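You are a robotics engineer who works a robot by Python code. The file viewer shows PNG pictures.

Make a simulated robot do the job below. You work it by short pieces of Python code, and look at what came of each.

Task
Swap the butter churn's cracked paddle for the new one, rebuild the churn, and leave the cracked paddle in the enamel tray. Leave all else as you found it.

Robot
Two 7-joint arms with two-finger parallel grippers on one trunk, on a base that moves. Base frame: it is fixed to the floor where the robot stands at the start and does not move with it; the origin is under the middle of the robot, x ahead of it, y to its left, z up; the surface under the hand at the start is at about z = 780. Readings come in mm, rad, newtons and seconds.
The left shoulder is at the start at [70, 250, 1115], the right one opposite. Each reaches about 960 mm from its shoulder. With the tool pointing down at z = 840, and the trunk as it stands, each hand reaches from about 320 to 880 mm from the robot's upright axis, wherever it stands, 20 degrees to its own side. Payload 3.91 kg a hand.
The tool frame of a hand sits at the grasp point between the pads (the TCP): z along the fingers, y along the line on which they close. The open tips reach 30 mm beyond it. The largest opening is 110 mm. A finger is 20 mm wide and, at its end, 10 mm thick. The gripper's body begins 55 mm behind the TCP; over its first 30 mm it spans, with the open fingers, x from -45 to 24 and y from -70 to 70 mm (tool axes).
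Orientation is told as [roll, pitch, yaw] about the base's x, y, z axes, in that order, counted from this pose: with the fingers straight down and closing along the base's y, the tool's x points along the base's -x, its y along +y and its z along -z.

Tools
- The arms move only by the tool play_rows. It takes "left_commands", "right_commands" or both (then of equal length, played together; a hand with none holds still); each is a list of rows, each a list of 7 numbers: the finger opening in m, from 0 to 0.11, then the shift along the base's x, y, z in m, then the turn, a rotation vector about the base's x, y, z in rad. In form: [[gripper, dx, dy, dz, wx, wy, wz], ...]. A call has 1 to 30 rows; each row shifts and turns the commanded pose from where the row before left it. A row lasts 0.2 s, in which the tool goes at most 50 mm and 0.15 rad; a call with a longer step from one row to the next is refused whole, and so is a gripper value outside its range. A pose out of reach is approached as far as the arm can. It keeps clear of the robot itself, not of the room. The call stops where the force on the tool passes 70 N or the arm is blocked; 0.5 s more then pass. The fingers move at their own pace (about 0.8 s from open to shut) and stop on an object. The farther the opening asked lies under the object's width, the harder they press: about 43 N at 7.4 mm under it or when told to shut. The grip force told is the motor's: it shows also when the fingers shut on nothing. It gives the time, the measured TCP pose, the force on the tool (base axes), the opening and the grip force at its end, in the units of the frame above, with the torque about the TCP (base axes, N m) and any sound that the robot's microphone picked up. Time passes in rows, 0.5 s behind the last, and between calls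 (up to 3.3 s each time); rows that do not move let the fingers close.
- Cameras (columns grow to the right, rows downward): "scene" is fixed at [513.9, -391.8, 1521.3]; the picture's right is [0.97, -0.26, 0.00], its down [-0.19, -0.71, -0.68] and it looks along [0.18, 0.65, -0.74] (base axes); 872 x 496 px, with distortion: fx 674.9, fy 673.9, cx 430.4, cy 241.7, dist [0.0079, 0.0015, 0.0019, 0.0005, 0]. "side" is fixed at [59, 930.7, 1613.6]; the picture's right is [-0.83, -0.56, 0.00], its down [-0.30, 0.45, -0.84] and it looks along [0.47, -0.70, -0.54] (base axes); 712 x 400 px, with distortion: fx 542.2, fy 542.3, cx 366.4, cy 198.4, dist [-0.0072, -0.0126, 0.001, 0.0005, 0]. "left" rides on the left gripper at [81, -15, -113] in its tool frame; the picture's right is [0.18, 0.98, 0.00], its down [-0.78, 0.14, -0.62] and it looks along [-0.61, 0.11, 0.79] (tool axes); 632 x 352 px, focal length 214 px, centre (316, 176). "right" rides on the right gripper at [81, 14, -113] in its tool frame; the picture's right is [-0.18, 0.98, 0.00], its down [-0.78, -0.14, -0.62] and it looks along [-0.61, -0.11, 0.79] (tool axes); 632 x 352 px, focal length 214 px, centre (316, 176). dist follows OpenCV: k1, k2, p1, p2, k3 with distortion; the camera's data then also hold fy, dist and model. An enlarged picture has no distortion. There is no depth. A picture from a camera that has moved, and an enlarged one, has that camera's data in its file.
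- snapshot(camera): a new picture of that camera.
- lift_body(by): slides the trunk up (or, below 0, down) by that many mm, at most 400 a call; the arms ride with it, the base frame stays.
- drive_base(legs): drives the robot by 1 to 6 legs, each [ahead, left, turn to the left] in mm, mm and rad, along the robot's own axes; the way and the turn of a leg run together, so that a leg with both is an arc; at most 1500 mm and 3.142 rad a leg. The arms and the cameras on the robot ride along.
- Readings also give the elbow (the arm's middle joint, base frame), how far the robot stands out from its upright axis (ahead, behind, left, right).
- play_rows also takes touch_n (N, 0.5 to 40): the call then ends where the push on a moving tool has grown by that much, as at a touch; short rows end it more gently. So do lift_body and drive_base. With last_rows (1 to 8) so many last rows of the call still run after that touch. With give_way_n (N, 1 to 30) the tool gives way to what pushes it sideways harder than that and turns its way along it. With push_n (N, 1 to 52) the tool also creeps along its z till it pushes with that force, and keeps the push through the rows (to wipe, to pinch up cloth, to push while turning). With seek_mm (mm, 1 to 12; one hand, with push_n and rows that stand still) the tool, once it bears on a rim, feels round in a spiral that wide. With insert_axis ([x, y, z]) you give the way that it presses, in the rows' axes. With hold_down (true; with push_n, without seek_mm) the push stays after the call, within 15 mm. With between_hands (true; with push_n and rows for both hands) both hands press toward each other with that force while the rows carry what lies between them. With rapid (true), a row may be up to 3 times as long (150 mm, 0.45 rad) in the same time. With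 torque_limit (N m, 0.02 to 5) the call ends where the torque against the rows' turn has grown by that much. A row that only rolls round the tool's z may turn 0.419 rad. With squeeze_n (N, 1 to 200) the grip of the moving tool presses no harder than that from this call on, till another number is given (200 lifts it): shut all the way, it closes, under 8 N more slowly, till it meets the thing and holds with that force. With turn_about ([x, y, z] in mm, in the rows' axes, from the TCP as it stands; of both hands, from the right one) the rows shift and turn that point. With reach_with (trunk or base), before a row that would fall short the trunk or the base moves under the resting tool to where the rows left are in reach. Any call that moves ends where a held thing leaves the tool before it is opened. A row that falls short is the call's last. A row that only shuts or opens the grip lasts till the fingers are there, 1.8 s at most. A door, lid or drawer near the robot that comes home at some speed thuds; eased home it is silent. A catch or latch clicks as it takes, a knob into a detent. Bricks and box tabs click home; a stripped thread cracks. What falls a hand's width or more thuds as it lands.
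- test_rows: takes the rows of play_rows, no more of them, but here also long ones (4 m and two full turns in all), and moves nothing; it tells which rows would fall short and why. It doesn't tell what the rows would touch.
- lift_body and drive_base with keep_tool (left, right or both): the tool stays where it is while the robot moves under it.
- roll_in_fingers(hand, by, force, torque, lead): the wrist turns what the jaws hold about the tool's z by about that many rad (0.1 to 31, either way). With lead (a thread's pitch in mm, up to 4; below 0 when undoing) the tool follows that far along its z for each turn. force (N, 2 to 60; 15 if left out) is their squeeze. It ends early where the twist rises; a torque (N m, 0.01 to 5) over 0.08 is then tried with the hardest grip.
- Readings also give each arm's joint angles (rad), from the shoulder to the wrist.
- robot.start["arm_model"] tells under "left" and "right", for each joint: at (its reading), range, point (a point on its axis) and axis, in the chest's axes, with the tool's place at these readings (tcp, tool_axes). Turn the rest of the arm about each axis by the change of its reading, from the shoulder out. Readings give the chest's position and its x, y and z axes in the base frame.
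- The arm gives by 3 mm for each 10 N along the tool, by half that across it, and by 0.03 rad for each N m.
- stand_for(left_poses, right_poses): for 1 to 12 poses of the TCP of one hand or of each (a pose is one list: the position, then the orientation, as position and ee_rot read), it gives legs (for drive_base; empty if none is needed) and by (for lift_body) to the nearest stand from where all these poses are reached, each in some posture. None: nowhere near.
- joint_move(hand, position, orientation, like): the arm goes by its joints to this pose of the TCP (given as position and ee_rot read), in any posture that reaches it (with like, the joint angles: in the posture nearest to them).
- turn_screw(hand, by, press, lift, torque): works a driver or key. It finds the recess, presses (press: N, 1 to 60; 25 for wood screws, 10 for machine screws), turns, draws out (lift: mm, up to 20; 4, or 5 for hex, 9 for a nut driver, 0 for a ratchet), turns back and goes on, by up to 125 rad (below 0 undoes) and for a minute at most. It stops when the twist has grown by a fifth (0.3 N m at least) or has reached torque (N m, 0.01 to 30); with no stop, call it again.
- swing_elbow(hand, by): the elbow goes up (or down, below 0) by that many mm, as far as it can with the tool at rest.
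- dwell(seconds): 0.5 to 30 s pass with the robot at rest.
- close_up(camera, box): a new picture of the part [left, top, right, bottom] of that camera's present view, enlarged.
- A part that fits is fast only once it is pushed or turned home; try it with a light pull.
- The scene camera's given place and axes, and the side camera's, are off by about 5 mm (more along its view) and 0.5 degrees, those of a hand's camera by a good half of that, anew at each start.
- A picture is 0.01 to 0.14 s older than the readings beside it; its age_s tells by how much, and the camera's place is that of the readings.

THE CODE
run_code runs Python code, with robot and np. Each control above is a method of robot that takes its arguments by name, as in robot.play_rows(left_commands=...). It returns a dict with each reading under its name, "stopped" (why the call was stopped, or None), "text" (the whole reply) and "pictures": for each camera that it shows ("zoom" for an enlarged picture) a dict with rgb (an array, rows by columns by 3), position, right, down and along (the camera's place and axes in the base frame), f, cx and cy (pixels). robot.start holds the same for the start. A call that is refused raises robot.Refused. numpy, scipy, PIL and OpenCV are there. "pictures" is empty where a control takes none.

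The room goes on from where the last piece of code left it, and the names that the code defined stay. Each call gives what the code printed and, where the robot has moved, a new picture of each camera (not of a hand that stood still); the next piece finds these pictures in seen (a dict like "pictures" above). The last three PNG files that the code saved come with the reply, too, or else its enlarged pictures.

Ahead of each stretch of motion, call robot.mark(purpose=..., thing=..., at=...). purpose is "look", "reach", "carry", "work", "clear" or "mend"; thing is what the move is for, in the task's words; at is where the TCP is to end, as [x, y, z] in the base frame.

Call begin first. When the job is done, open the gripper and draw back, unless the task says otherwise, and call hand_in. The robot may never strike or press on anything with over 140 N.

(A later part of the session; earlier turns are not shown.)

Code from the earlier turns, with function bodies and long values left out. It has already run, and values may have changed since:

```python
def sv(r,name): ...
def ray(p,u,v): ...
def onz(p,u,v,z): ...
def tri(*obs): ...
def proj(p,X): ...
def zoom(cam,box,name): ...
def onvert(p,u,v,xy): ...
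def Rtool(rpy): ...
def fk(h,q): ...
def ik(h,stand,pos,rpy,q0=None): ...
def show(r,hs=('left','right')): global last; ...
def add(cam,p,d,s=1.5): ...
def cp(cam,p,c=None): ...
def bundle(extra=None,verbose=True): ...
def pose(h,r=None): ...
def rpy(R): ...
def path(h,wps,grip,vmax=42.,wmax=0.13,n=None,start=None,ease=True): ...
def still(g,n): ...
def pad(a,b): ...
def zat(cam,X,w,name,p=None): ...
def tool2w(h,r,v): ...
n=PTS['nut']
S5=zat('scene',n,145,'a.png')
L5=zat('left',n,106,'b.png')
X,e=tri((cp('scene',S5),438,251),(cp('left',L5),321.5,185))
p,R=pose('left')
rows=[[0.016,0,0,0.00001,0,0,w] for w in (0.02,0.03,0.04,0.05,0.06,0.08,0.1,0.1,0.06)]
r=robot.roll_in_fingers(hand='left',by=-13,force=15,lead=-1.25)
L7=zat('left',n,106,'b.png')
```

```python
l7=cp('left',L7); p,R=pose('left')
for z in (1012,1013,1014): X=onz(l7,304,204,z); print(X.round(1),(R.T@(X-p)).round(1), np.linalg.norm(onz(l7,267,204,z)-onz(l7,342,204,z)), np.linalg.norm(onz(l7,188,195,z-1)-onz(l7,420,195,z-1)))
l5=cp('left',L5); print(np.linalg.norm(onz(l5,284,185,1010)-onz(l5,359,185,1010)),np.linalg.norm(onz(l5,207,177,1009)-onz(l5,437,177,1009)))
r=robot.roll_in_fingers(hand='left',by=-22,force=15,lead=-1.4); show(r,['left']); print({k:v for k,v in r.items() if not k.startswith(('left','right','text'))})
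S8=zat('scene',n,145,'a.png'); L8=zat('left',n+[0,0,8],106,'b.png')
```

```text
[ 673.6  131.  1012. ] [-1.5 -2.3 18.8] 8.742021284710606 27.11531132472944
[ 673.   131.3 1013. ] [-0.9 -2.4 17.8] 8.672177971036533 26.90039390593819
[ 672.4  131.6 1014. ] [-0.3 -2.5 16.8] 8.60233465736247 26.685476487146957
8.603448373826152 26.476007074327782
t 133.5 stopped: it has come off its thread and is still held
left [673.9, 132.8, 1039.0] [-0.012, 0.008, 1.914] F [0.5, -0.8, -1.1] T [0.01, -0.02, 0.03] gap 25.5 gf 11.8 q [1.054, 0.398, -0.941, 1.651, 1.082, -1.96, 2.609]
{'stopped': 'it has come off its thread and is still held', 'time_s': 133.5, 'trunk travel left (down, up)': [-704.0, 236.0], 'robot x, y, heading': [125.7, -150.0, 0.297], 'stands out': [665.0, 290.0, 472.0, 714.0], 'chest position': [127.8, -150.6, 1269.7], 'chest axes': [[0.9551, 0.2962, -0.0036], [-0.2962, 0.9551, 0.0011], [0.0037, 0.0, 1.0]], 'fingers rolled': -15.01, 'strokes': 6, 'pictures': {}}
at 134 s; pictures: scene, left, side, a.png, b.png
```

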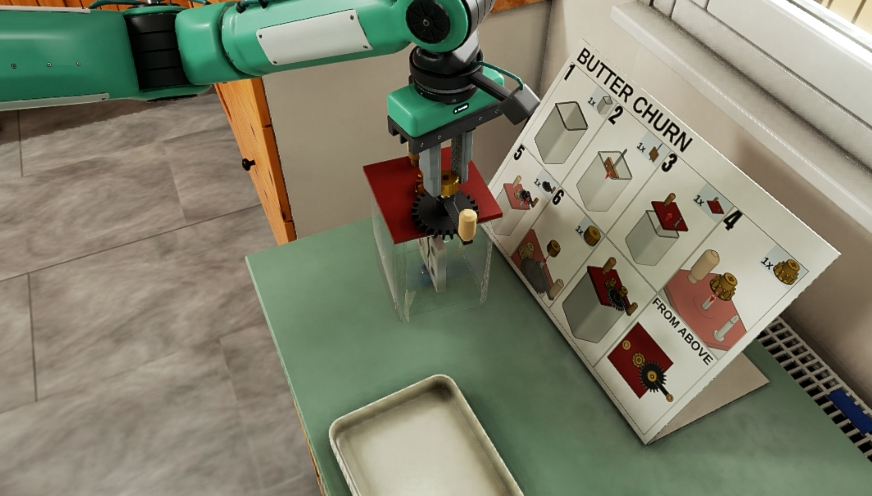

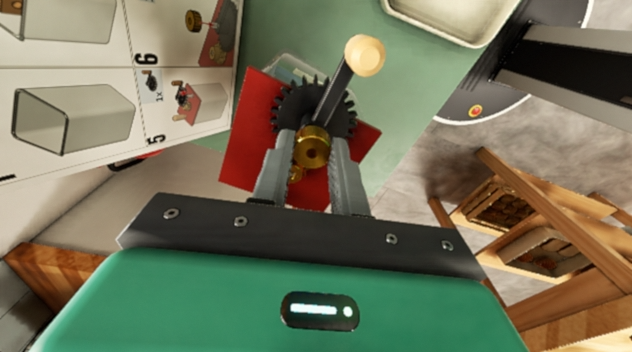

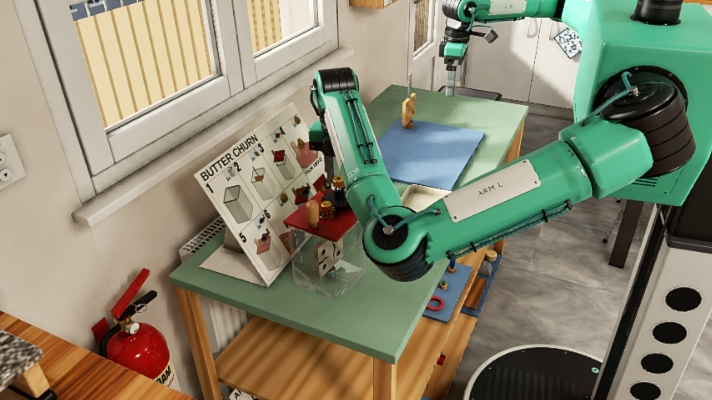

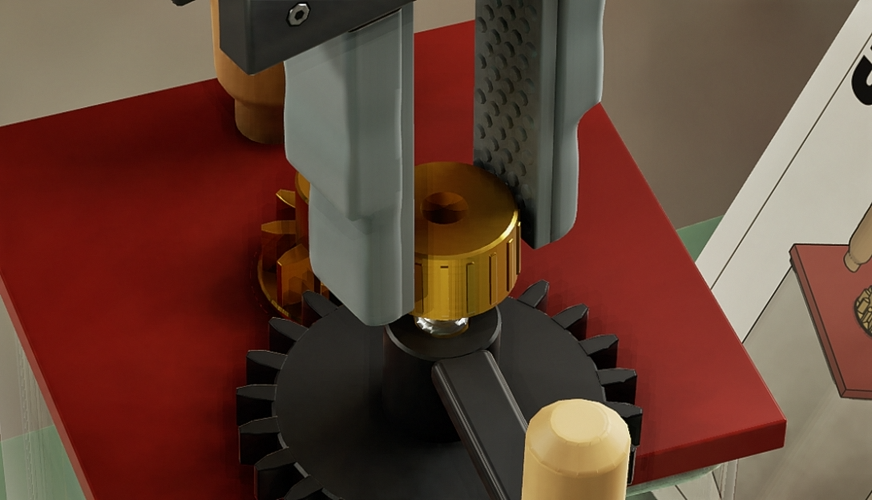

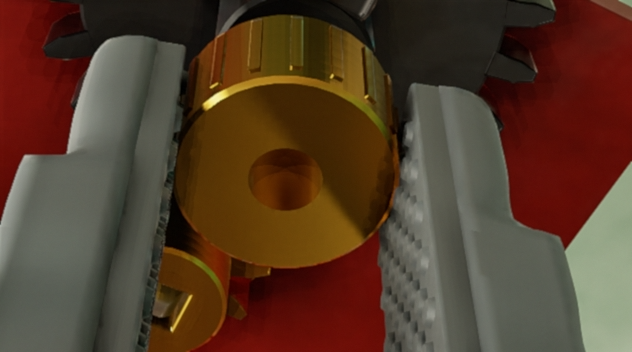

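```python
r8=r
X,e=tri((cp('scene',S8),444,207),(cp('left',L8),286,179)); print(X,e)
p,R=pose('left'); print('in tool',R.T@(X-p))
Ta=zoom('scene',[200,220,345,303],'a.png'); Tb=zoom('side',[340,325,459,392],'b.png')
print(r['left_elbow'])
```

```text
[ 674.3  136.  1016.9] [0.3, 0.3]
in tool [-3.05548436 -1.18847722 22.09211482]
[390.3, 341.1, 1093.5]
at 134 s; pictures: a.png, b.png
```

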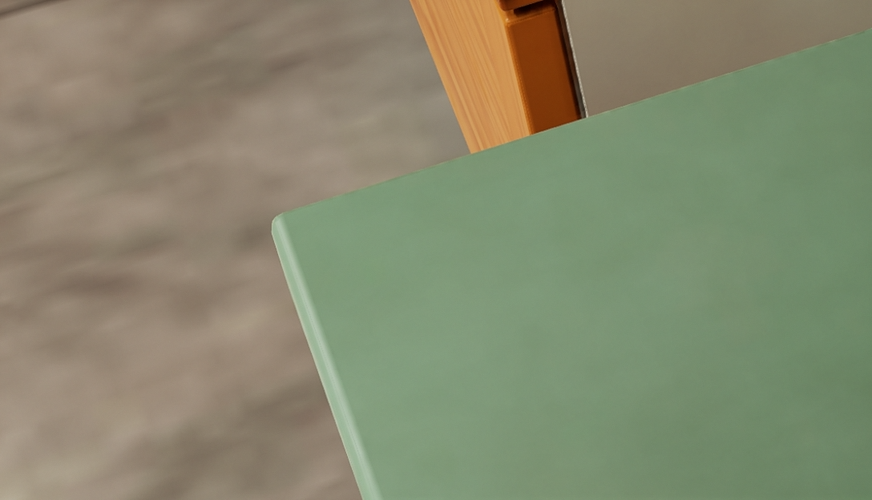

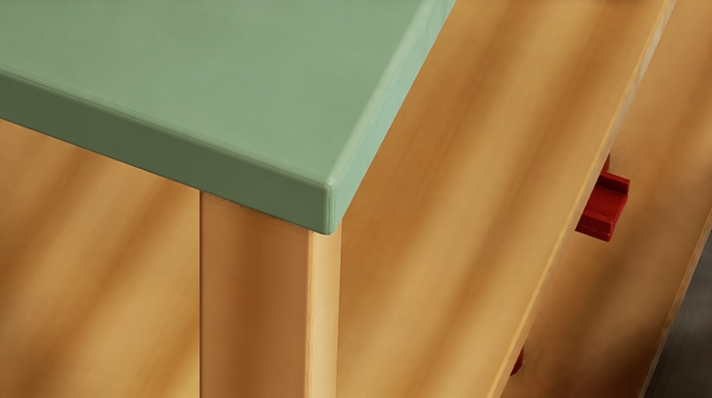

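```python
print(tri((cp('scene',Ta),277,218),(cp('side',Tb),329,182)))
p,R=pose('left')
robot.mark(purpose='carry',thing='churn nut',at=[500,250,817])
rows=path('left',[(p+[0,0,24],None),((600,180,1065),(0,0,1.25)),((510,240,980),(0,0,0.55)),((500,250,830),(0,0,0.1))],20)
print(len(rows),robot.test_rows(left_commands=rows)['text'])
r=robot.play_rows(left_commands=rows); show(r,['left'])
S9=zat('scene',(500,250,800),145,'a.png')
```

```text
(array([424.6, 297.9, 780.2]), [1.0, 1.0])
17 every row is in reach
t 138.0 stopped: None
left [500.3, 250.6, 829.8] [-0.001, 0.006, 0.099] F [-0.2, 0.6, -0.5] T [0.04, 0.01, 0.02] gap 25.6 gf 25.9 q [0.934, 0.949, -1.456, 1.92, 1.08, -1.323, 0.81]
at 138 s; pictures: scene, left, side, a.png
```

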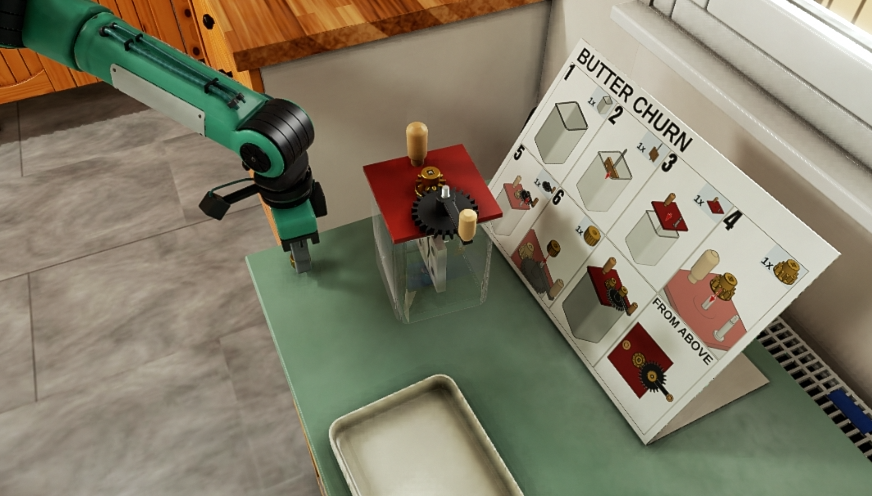

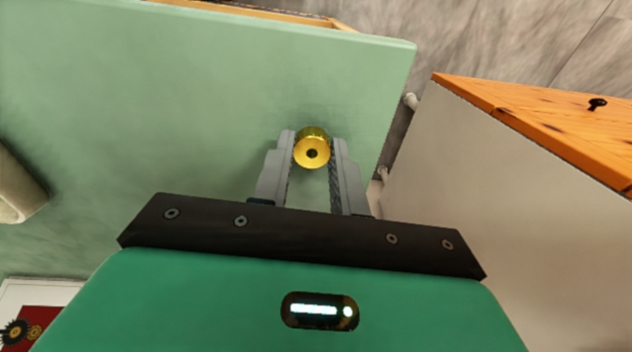

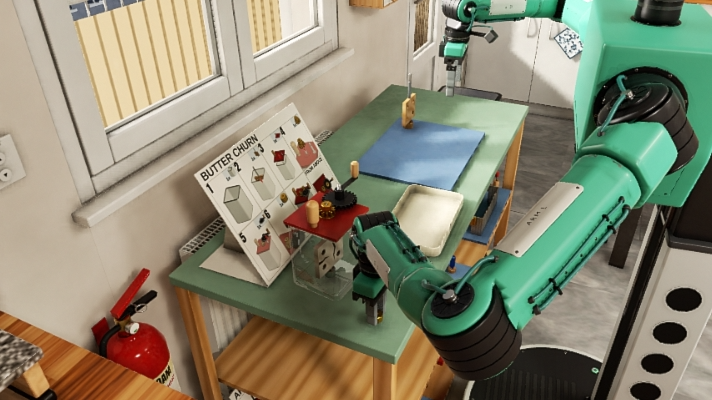

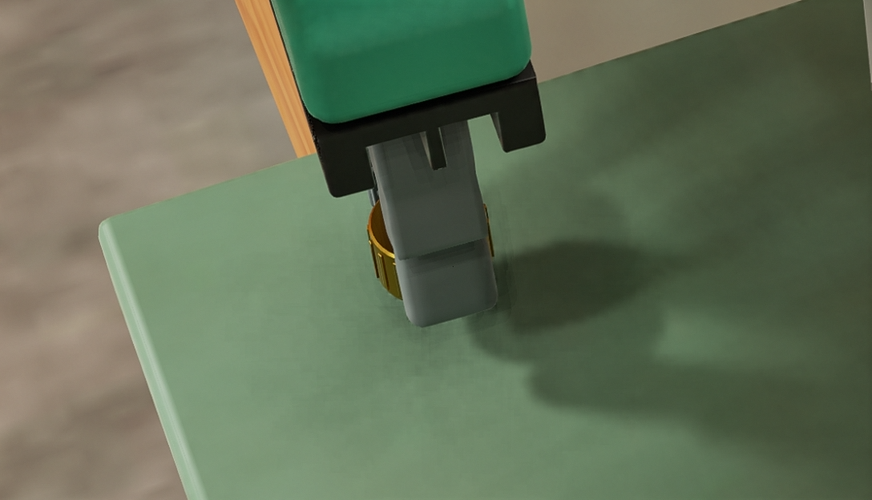

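```python
rows=[[0.020,0,0,-0.004,0,0,0]]*2+[[0.020,0,0,-0.002,0,0,0]]*7
r=robot.play_rows(left_commands=rows,touch_n=3); show(r,['left']); rNutSet=r
S10=zat('scene',(672,125,995),145,'a.png'); D10=zat('side',(672,140,995),119,'b.png'); S10b=zat('scene',(672,180,985),160,'c.png')
```

```text
t 140.0 stopped: stopped in row 7 (left hand): the force on the tool changed by as much as was asked; the commanded pose now lies on the row's line, as far along as the tool got
left [500.1, 250.5, 815.8] [-0.001, 0.006, 0.099] F [0.0, -0.1, -0.9] T [0.01, -0.03, -0.01] gap 25.6 gf 25.9 q [0.913, 0.937, -1.461, 1.894, 1.061, -1.302, 0.805]
at 140 s; pictures: scene, left, side, a.png, b.png, c.png
```

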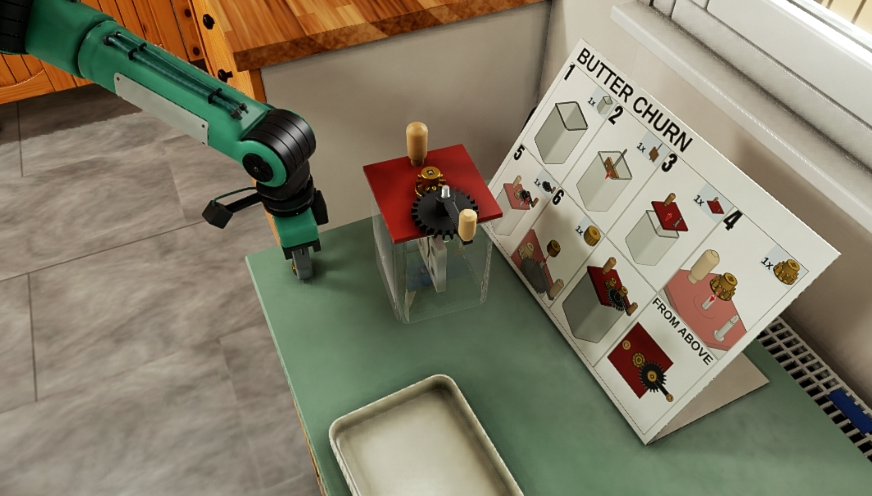

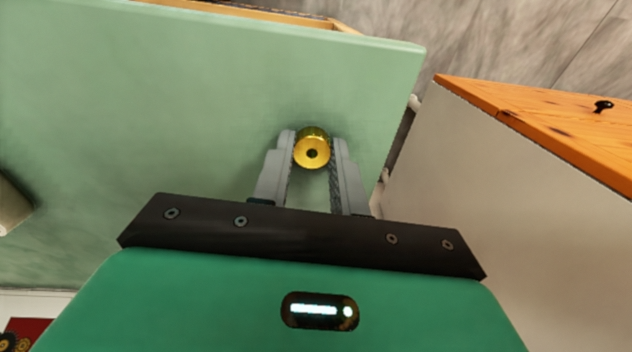

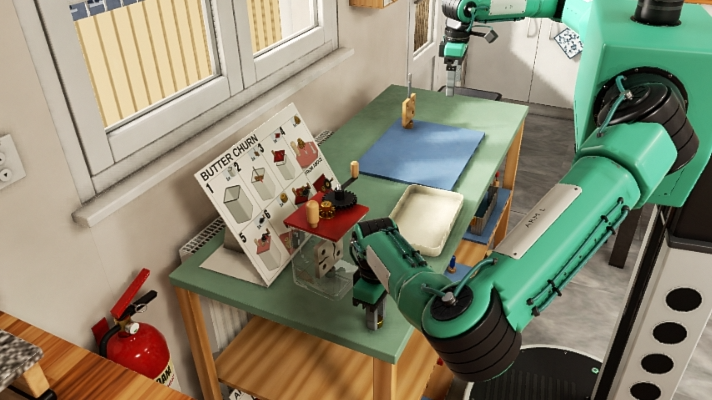

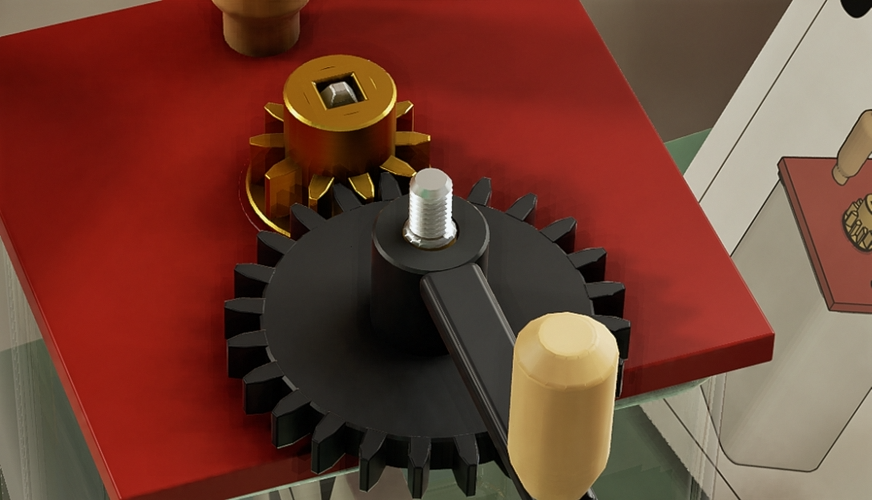

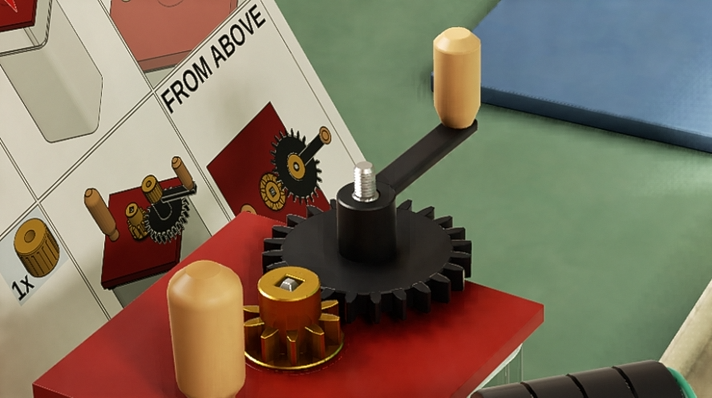

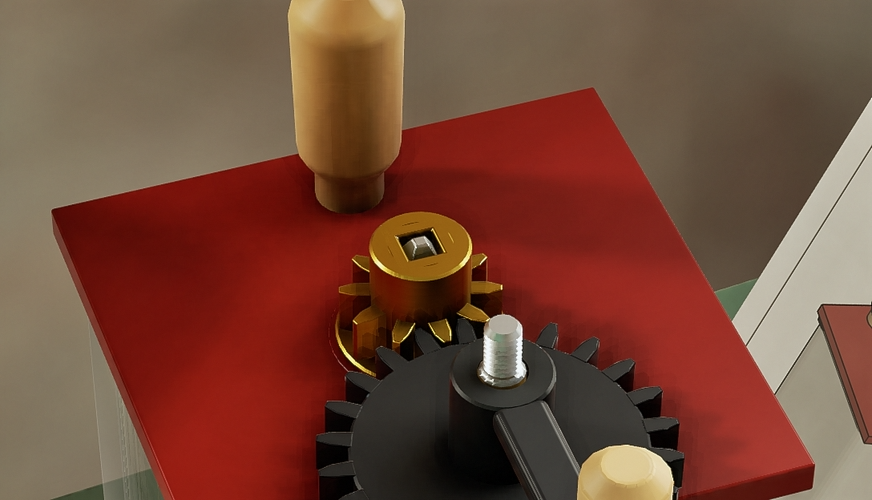

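```python
s=cp('scene',S10); d=cp('side',D10)
post,e=tri((s,431,179),(d,364,165)); print('post',post,e)
hub,e=tri((s,431,232),(d,365,196)); print('hub',hub,e)
ck,e=tri((s,565,337),(d,456,33)); print('crank',ck,e, np.arctan2(ck[0]-hub[0],-(ck[1]-hub[1])))
pin,e=tri((s,340,91),(d,288,281)); print('pin',pin,e)
print('hub dia',np.linalg.norm(onz(s,372,232,hub[2]-1)-onz(s,490,232,hub[2]-1)),'bore',np.linalg.norm(onz(s,402,231,hub[2])-onz(s,460,231,hub[2])))
f=onz(d,366,209,hub[2]); print('disc top',onvert(d,366,262,f))
print('pin dia',np.linalg.norm(onz(s,283,93,pin[2]-1)-onz(s,397,93,pin[2]-1)))
f=onz(s,340,131,pin[2]); print('pin teeth top',onvert(s,340,178,f))
print('sq',[onz(s,*uv,pin[2]).round(1) for uv in [(312,81),(356,71),(369,100),(326,111)]])
sb=cp('scene',S10b); print('lid',[onz(sb,*uv,957.3).round(1) for uv in [(52,210),(594,87),(815,464)]])
```

```text
post [ 673.1  133.  1005.4] [0.1, 0.1]
hub [673.4 132.9 992. ] [0.0, 0.0]
crank [ 677.8   67.  1027.6] [0.3, 0.3] 0.06666887885252995
pin [669.7 183.8 984.1] [0.2, 0.2]
hub dia 22.095859258087145 bore 10.842702925140653
disc top [668.32982275 140.40308594 969.12780576]
pin dia 22.405741765257087
pin teeth top [666.47492148 172.41590354 971.61624896]
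sq [array([664.9, 187.8, 984.1]), array([674.1, 188.4, 984.1]), array([674.3, 179.6, 984.1]), array([665.3, 178.7, 984.1])]
lid [array([598.7, 245.8, 957.3]), array([731.6, 255.5, 957.3]), array([740.7, 122.7, 957.3])]
at 140 s; pictures: none, as the robot has not moved
```

```python
YAW=-1.505
robot.mark(purpose='clear',thing='churn nut',at=[500,250,850])
r=robot.play_rows(left_commands=still(40,1)); last=r
robot.mark(purpose='reach',thing='crank wheel',at=[673.3,133,1003])
p,R=pose('left')
rows=path('left',[(p+[0,0,40],None),((515,230,990),(0,0,-0.5)),((600,170,1062),(0,0,-1.1)),((673.3,133,1045),(0,0,YAW))],40)
r=robot.play_rows(left_commands=rows); show(r,['left']); r11=r
S11=zat('scene',(673,133,1000),145,'a.png'); L11=zat('left',(673,133,995),106,'b.png'); N11=zat('scene',(500,250,790),145,'c.png')
```

```text
t 144.7 stopped: None
left [673.5, 132.8, 1043.6] [-0.002, 0.001, -1.504] F [0.1, 0.6, -0.2] T [0.02, 0.0, -0.01] gap 40.5 gf 0.0 q [1.374, 0.513, -1.388, 1.644, 1.405, -1.667, -0.696]
at 145 s; pictures: scene, left, side, a.png, b.png, c.png
```

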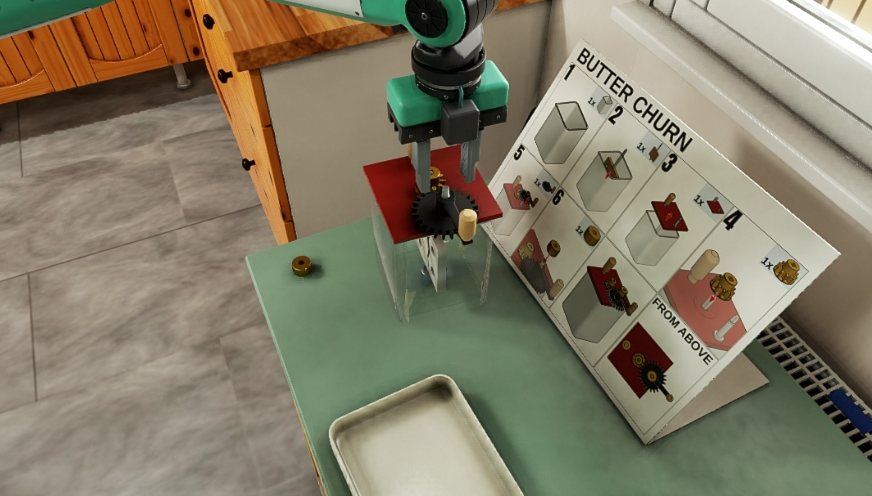

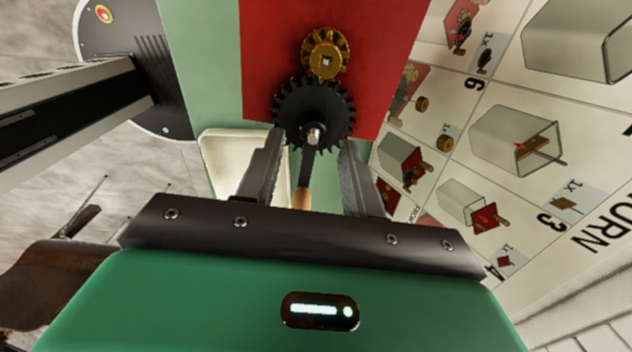

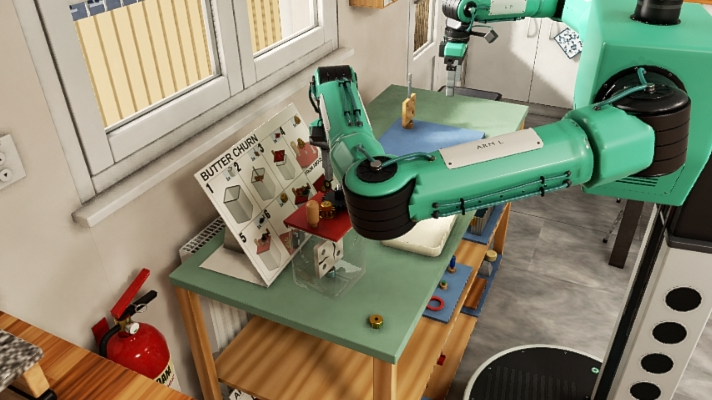

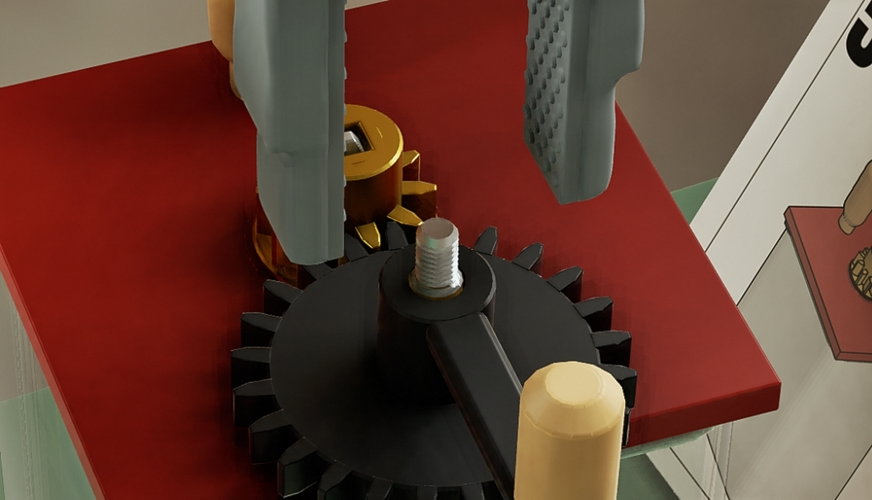

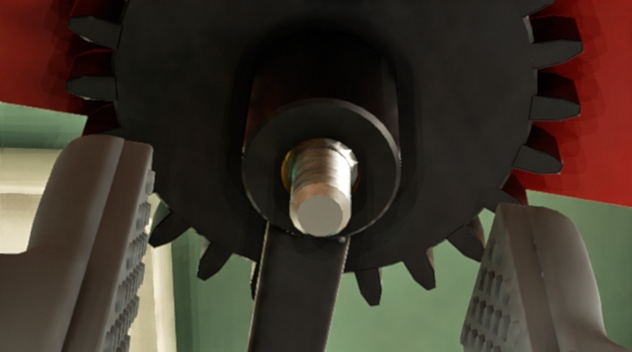

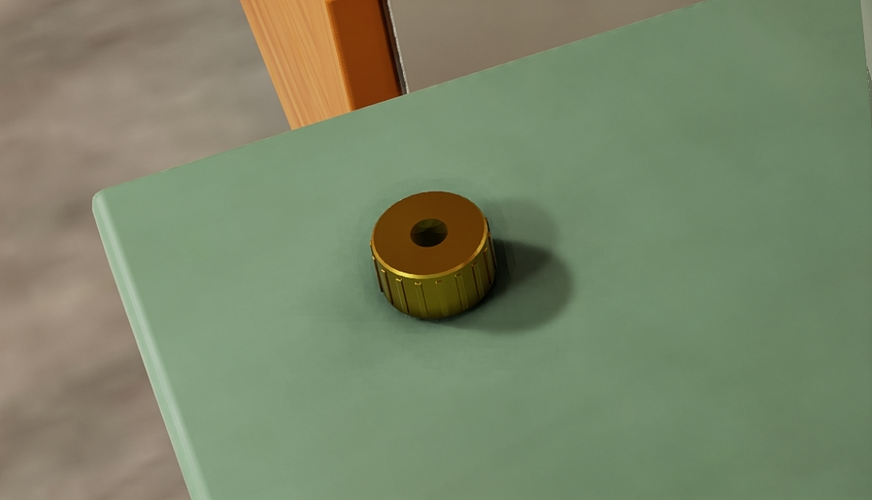

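```python
print(tri((cp('scene',S11),437,228),(cp('left',L11),321,215)))
rows=path('left',[((673.3,133.2,1003.5),(0,0,YAW))],(40,32),vmax=14)+still(12,1)
r=robot.play_rows(left_commands=rows); show(r,['left']); rWheelGrab=r
S12=zat('scene',(673,133,985),145,'a.png'); L12=zat('left',(672,160,975),200,'b.png')
```

```text
(array([ 673.5,  133.1, 1005.5]), [0.3, 0.3])
t 146.5 stopped: None
left [673.0, 131.6, 1004.1] [0.002, -0.007, -1.502] F [-0.7, 1.8, 1.1] T [-0.01, 0.0, 0.0] gap 21.4 gf 43.5 q [1.316, 0.513, -1.408, 1.632, 1.351, -1.609, -0.707]
at 147 s; pictures: scene, left, side, a.png, b.png
```

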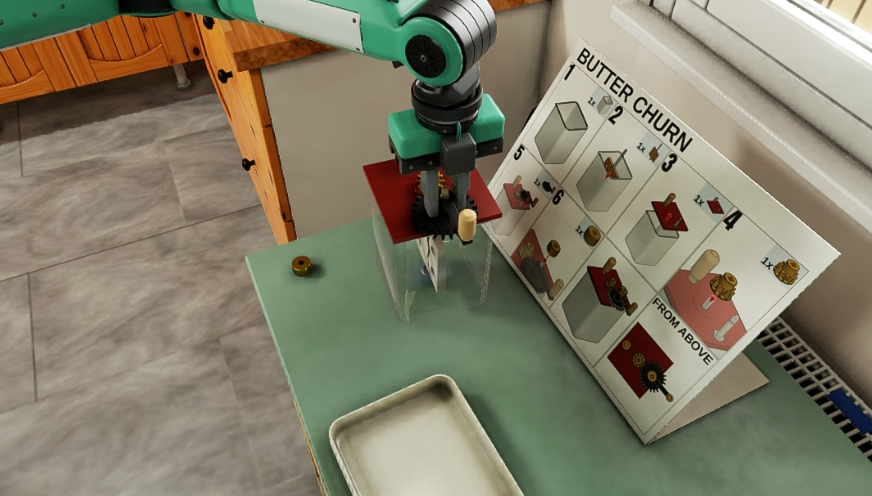

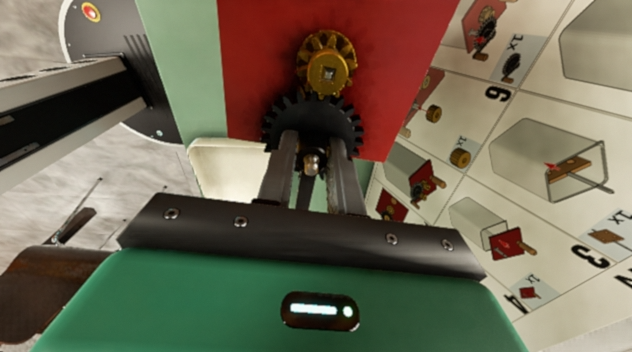

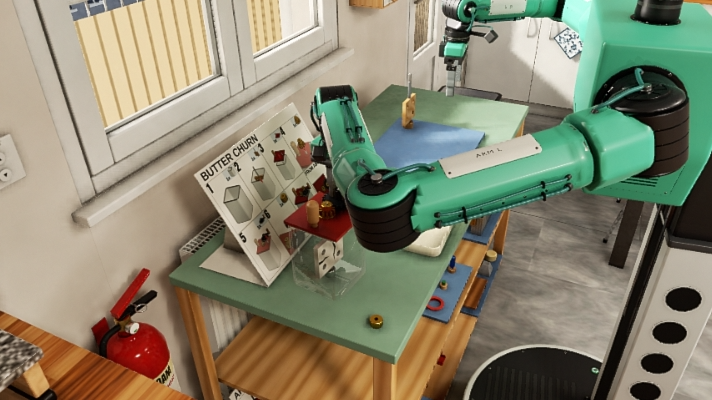

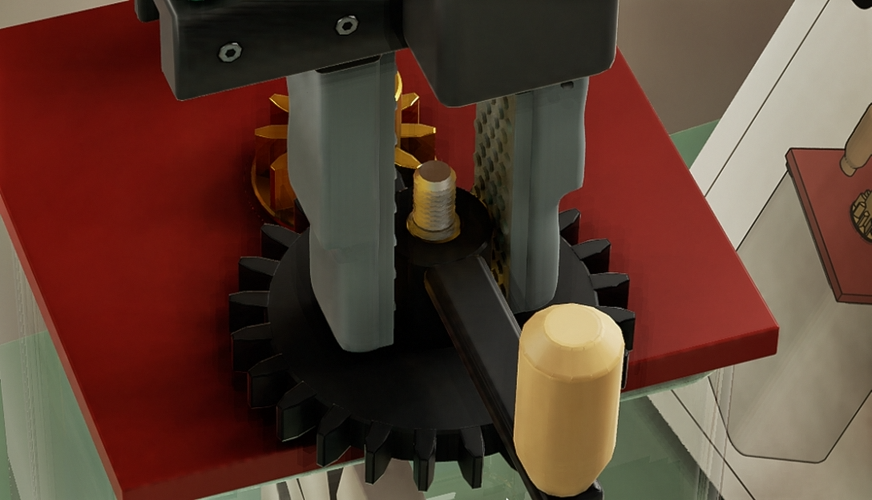

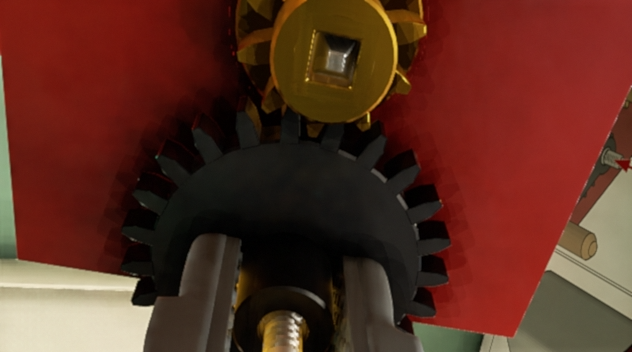

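```python
robot.mark(purpose='carry',thing='crank wheel',at=[520,110,824])
rows=[[0.012,0,0,0.002,0,0,0]]*2+[[0.012,0,0,0.004,0,0,0]]*4
r=robot.play_rows(left_commands=rows,touch_n=7); show(r,['left'])
S13=zat('scene',(673,133,985),145,'a.png')
```

```text
t 148.2 stopped: None
left [671.5, 134.3, 1023.7] [0.0, -0.007, -1.502] F [0.2, -0.8, -3.4] T [0.0, 0.02, 0.01] gap 21.4 gf 43.1 q [1.363, 0.518, -1.415, 1.642, 1.395, -1.625, -0.7]
at 148 s; pictures: scene, left, side, a.png
```

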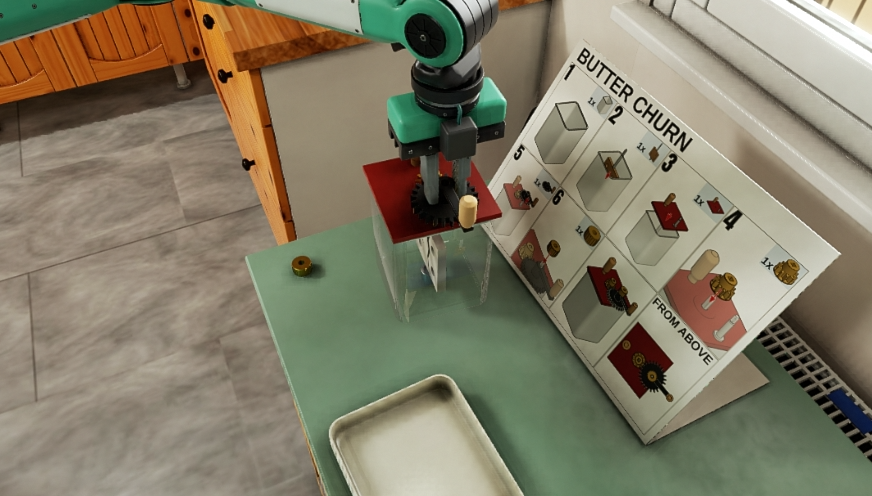

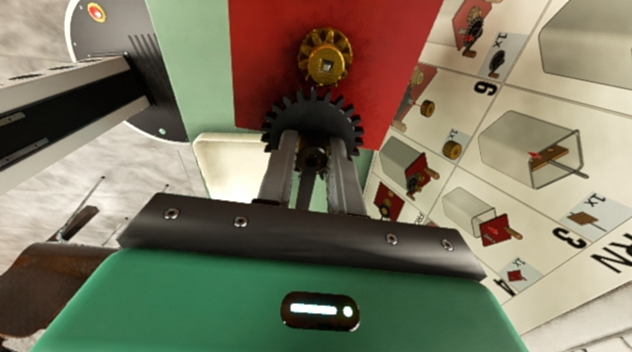

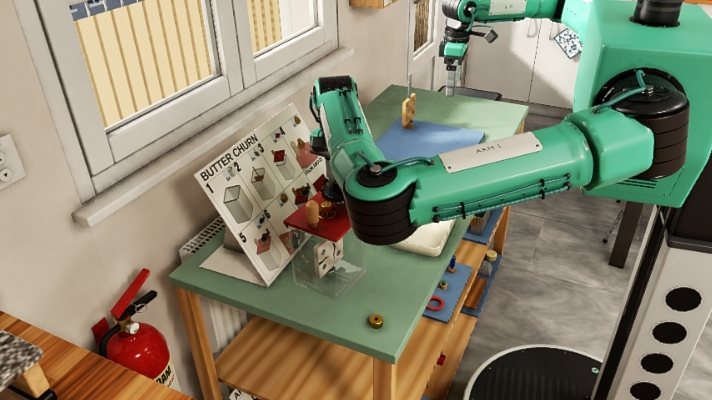

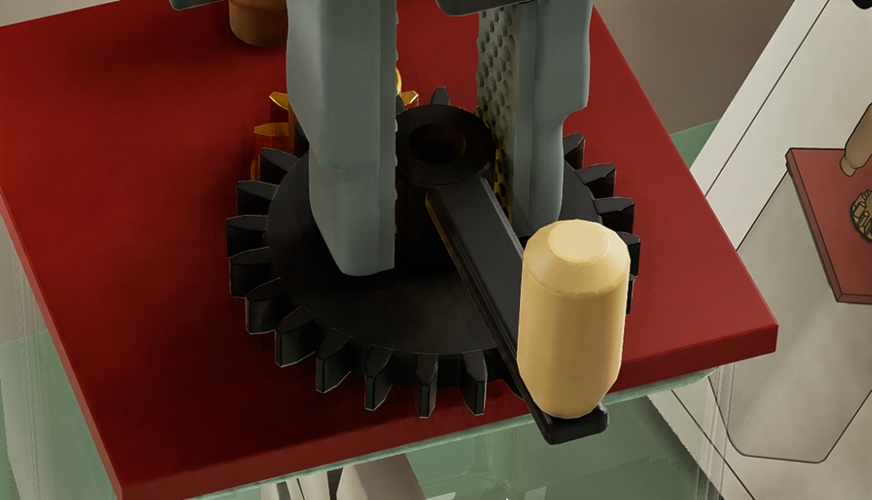

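```python
p,R=pose('left')
rows=[[0.012,0,0,d/1000,0,0,0] for d in (5,8,10,10,10)]
rows+=path('left',[((640,128,1078),None),((530,112,1040),None),((512,110,960),None),((512,110,838),(0,0,YAW))],12,start=(p+[0,0,43],R),vmax=38)
r=robot.play_rows(left_commands=rows); show(r,['left'])
S14=zat('scene',(512,100,810),145,'a.png'); S14b=zat('scene',(672,165,980),160,'b.png'); D14=zat('side',(672,165,985),119,'c.png')
```

```text
t 152.2 stopped: None
left [512.4, 109.3, 836.7] [-0.002, -0.002, -1.507] F [0.8, -0.4, -2.3] T [0.02, -0.01, 0.02] gap 21.4 gf 43.0 q [1.031, 0.674, -1.602, 1.97, 1.031, -1.405, -0.459]
at 152 s; pictures: scene, left, side, a.png, b.png, c.png
```

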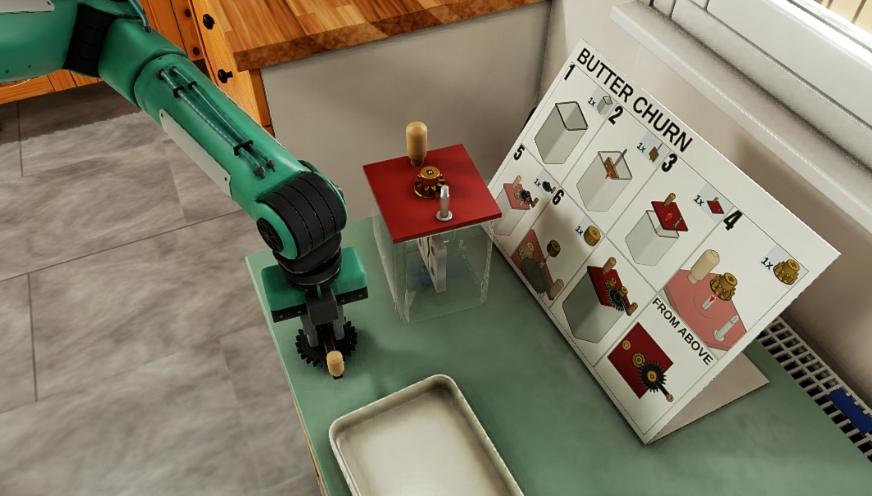

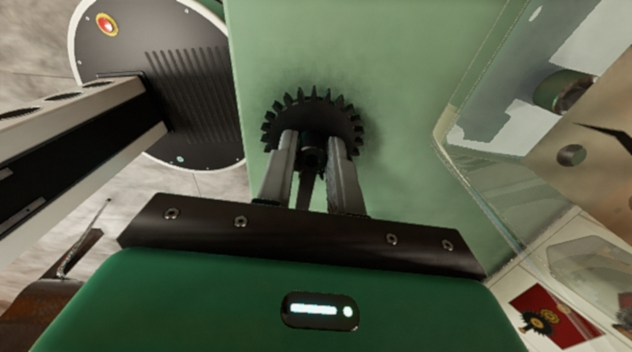

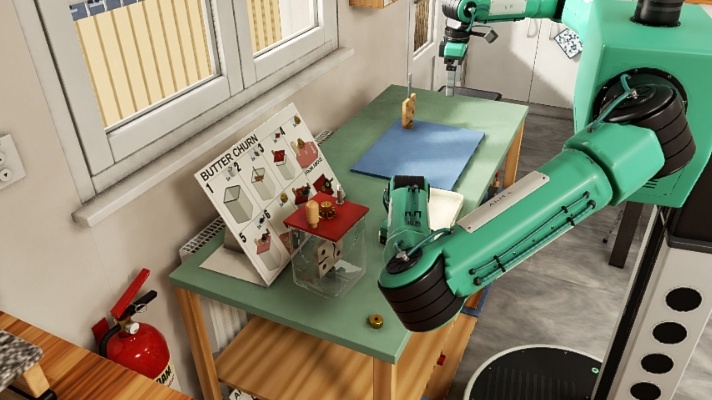

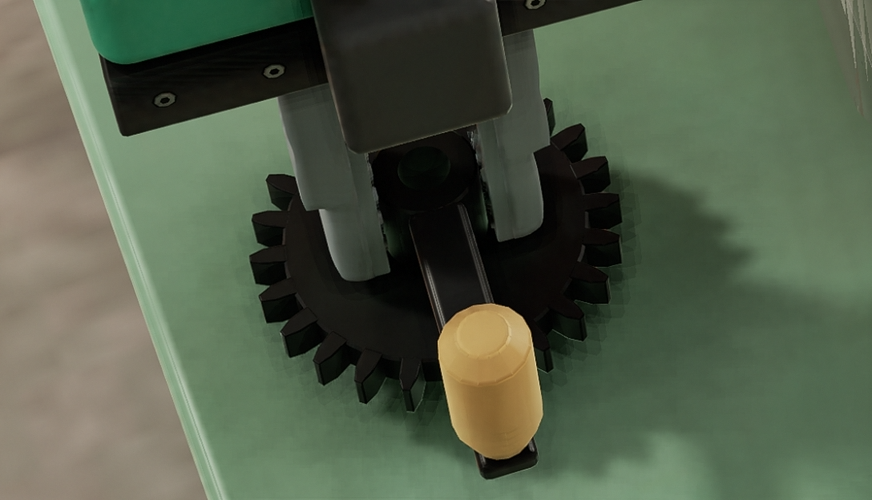

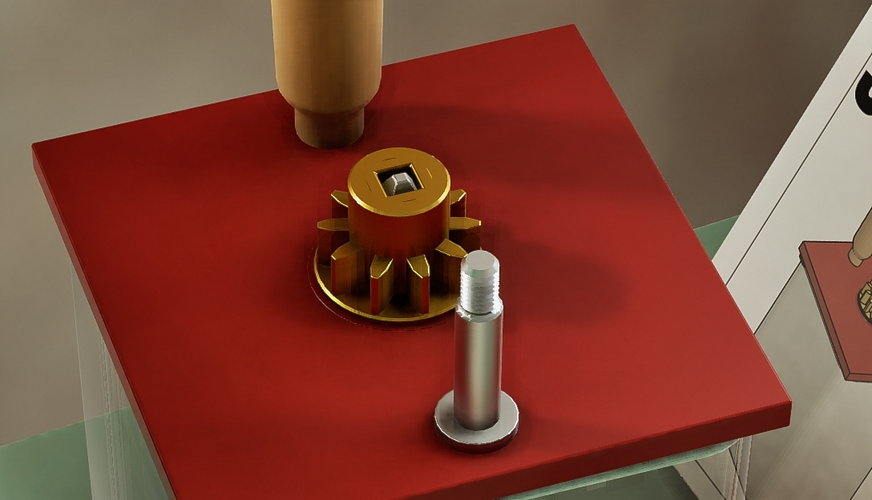

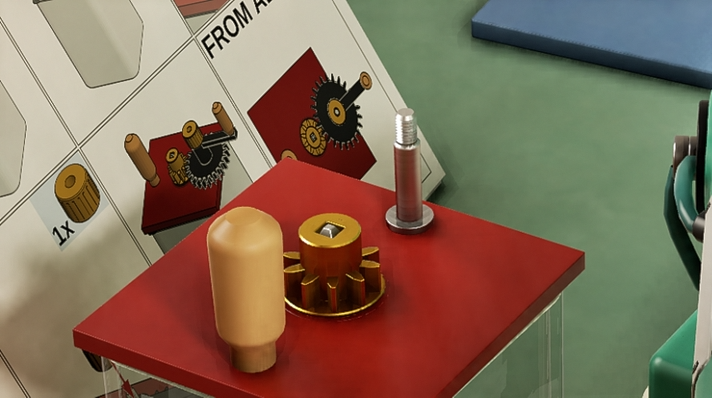

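```python
rows=[[0.012,0,0,-0.004,0,0,0]]*2+[[0.012,0,0,-0.002,0,0,0]]*7
r=robot.play_rows(left_commands=rows,touch_n=4); show(r,['left']); rWheelSet=r
s=cp('scene',S14b); d=cp('side',D14)
pin,e=tri((s,399,180),(d,330,229)); print('pin',pin,e)
post,e=tri((s,480,262),(d,404,112)); print('post',post,e)
col,e=tri((s,477,417),(d,409,215)); print('collar',col,e)
print('sq',[onz(s,*uv,pin[2]).round(1) for uv in [(374,171),(413,162),(425,189),(386,199)]])
LC15=zoom('left',[490,40,632,150],'a.png'); DJ15=zat('side',(668,184,830),119,'b.png'); SJ15=zat('scene',(668,184,830),145,'c.png')
```

```text
t 154.2 stopped: stopped in row 7 (left hand): the force on the tool changed by as much as was asked; the commanded pose now lies on the row's line, as far along as the tool got
left [512.4, 108.5, 822.8] [-0.002, -0.002, -1.507] F [0.0, 0.2, -2.4] T [0.08, 0.01, 0.01] gap 21.4 gf 43.1 q [1.014, 0.668, -1.611, 1.948, 1.014, -1.384, -0.468]
pin [668.9 184.4 983.9] [0.1, 0.1]
post [ 672.6  133.7 1005. ] [0.2, 0.2]
collar [672.6 133.3 960.2] [0.2, 0.2]
sq [array([664.5, 188.7, 983.9]), array([673.5, 189.3, 983.9]), array([673.7, 180.2, 983.9]), array([664.7, 179.3, 983.9])]
at 154 s; pictures: scene, left, side, a.png, b.png, c.png
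```

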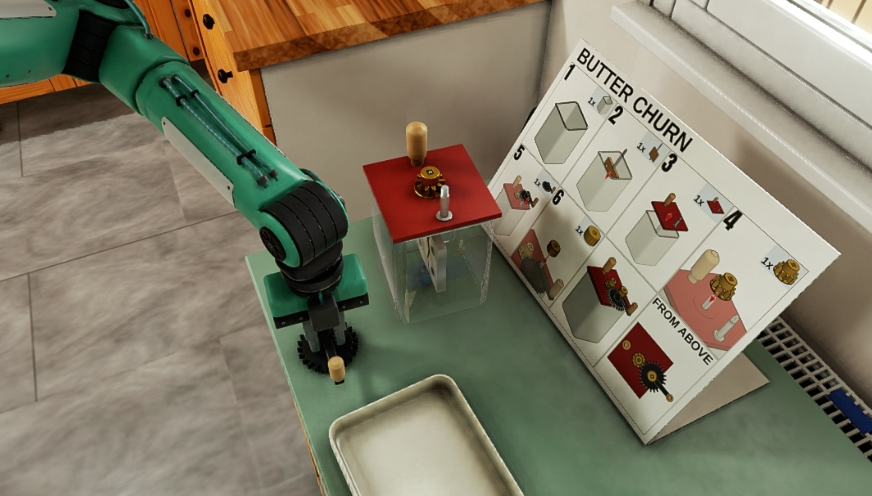

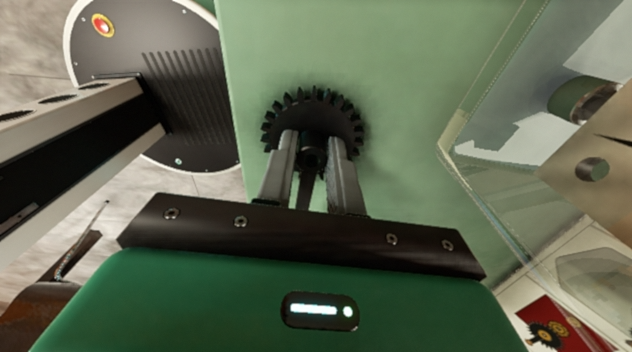

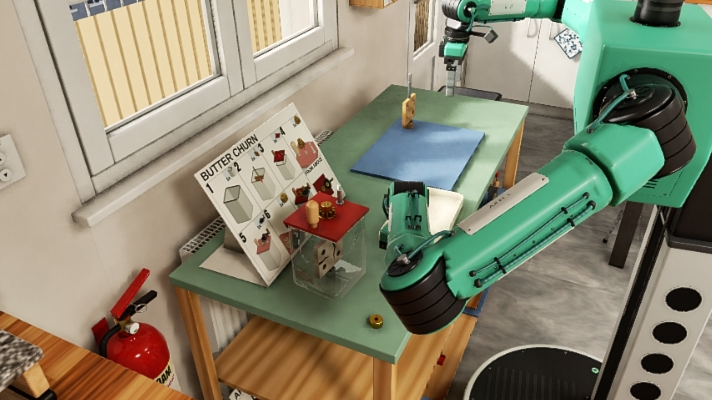

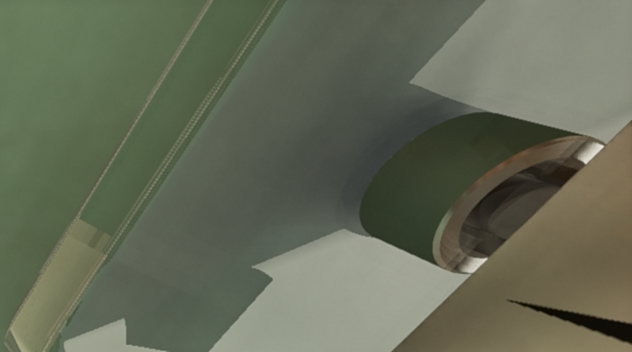

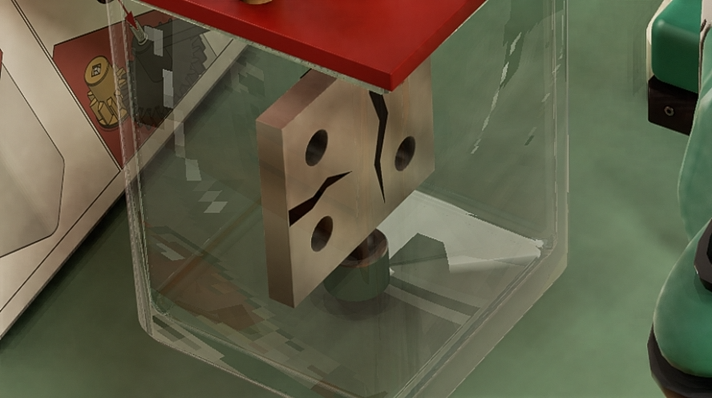

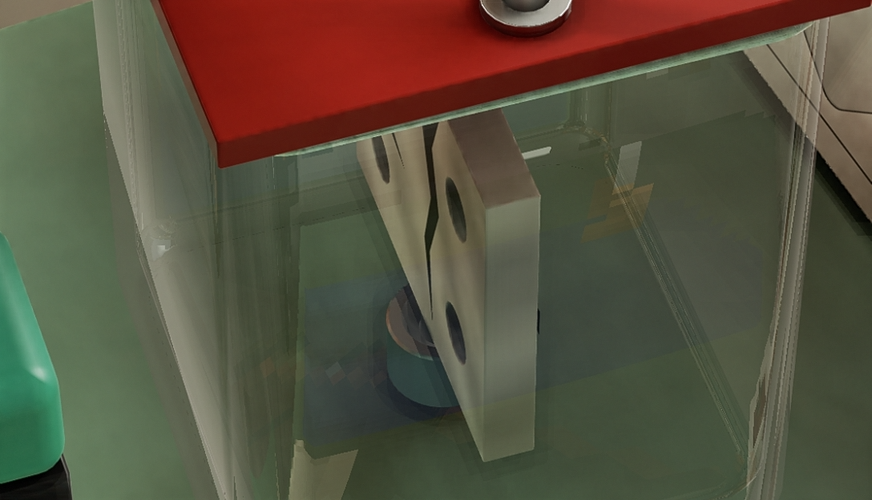

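```python
robot.mark(purpose='clear',thing='crank wheel',at=[512,109,880])
r=robot.play_rows(left_commands=still(38,1)); last=r
robot.mark(purpose='reach',thing='pinion',at=[668.9,184.4,1003])
p,R=pose('left')
rows=path('left',[(p+[0,0,50],None),((522,118,990),None),((590,165,1055),None),((668.9,184.4,1040),(0,0,YAW))],38)
r=robot.play_rows(left_commands=rows); show(r,['left'])
S16=zat('scene',(669,184,990),145,'a.png'); L16=zat('left',(669,184,982),106,'b.png'); W16=zat('scene',(512,100,800),145,'c.png')
```

```text
t 157.5 stopped: None
left [669.4, 183.8, 1039.6] [-0.004, -0.002, -1.507] F [-0.5, 0.2, -0.4] T [0.0, -0.01, 0.02] gap 37.6 gf 0.1 q [1.367, 0.604, -1.377, 1.639, 1.408, -1.655, -0.798]
at 158 s; pictures: scene, left, side, a.png, b.png, c.png
```

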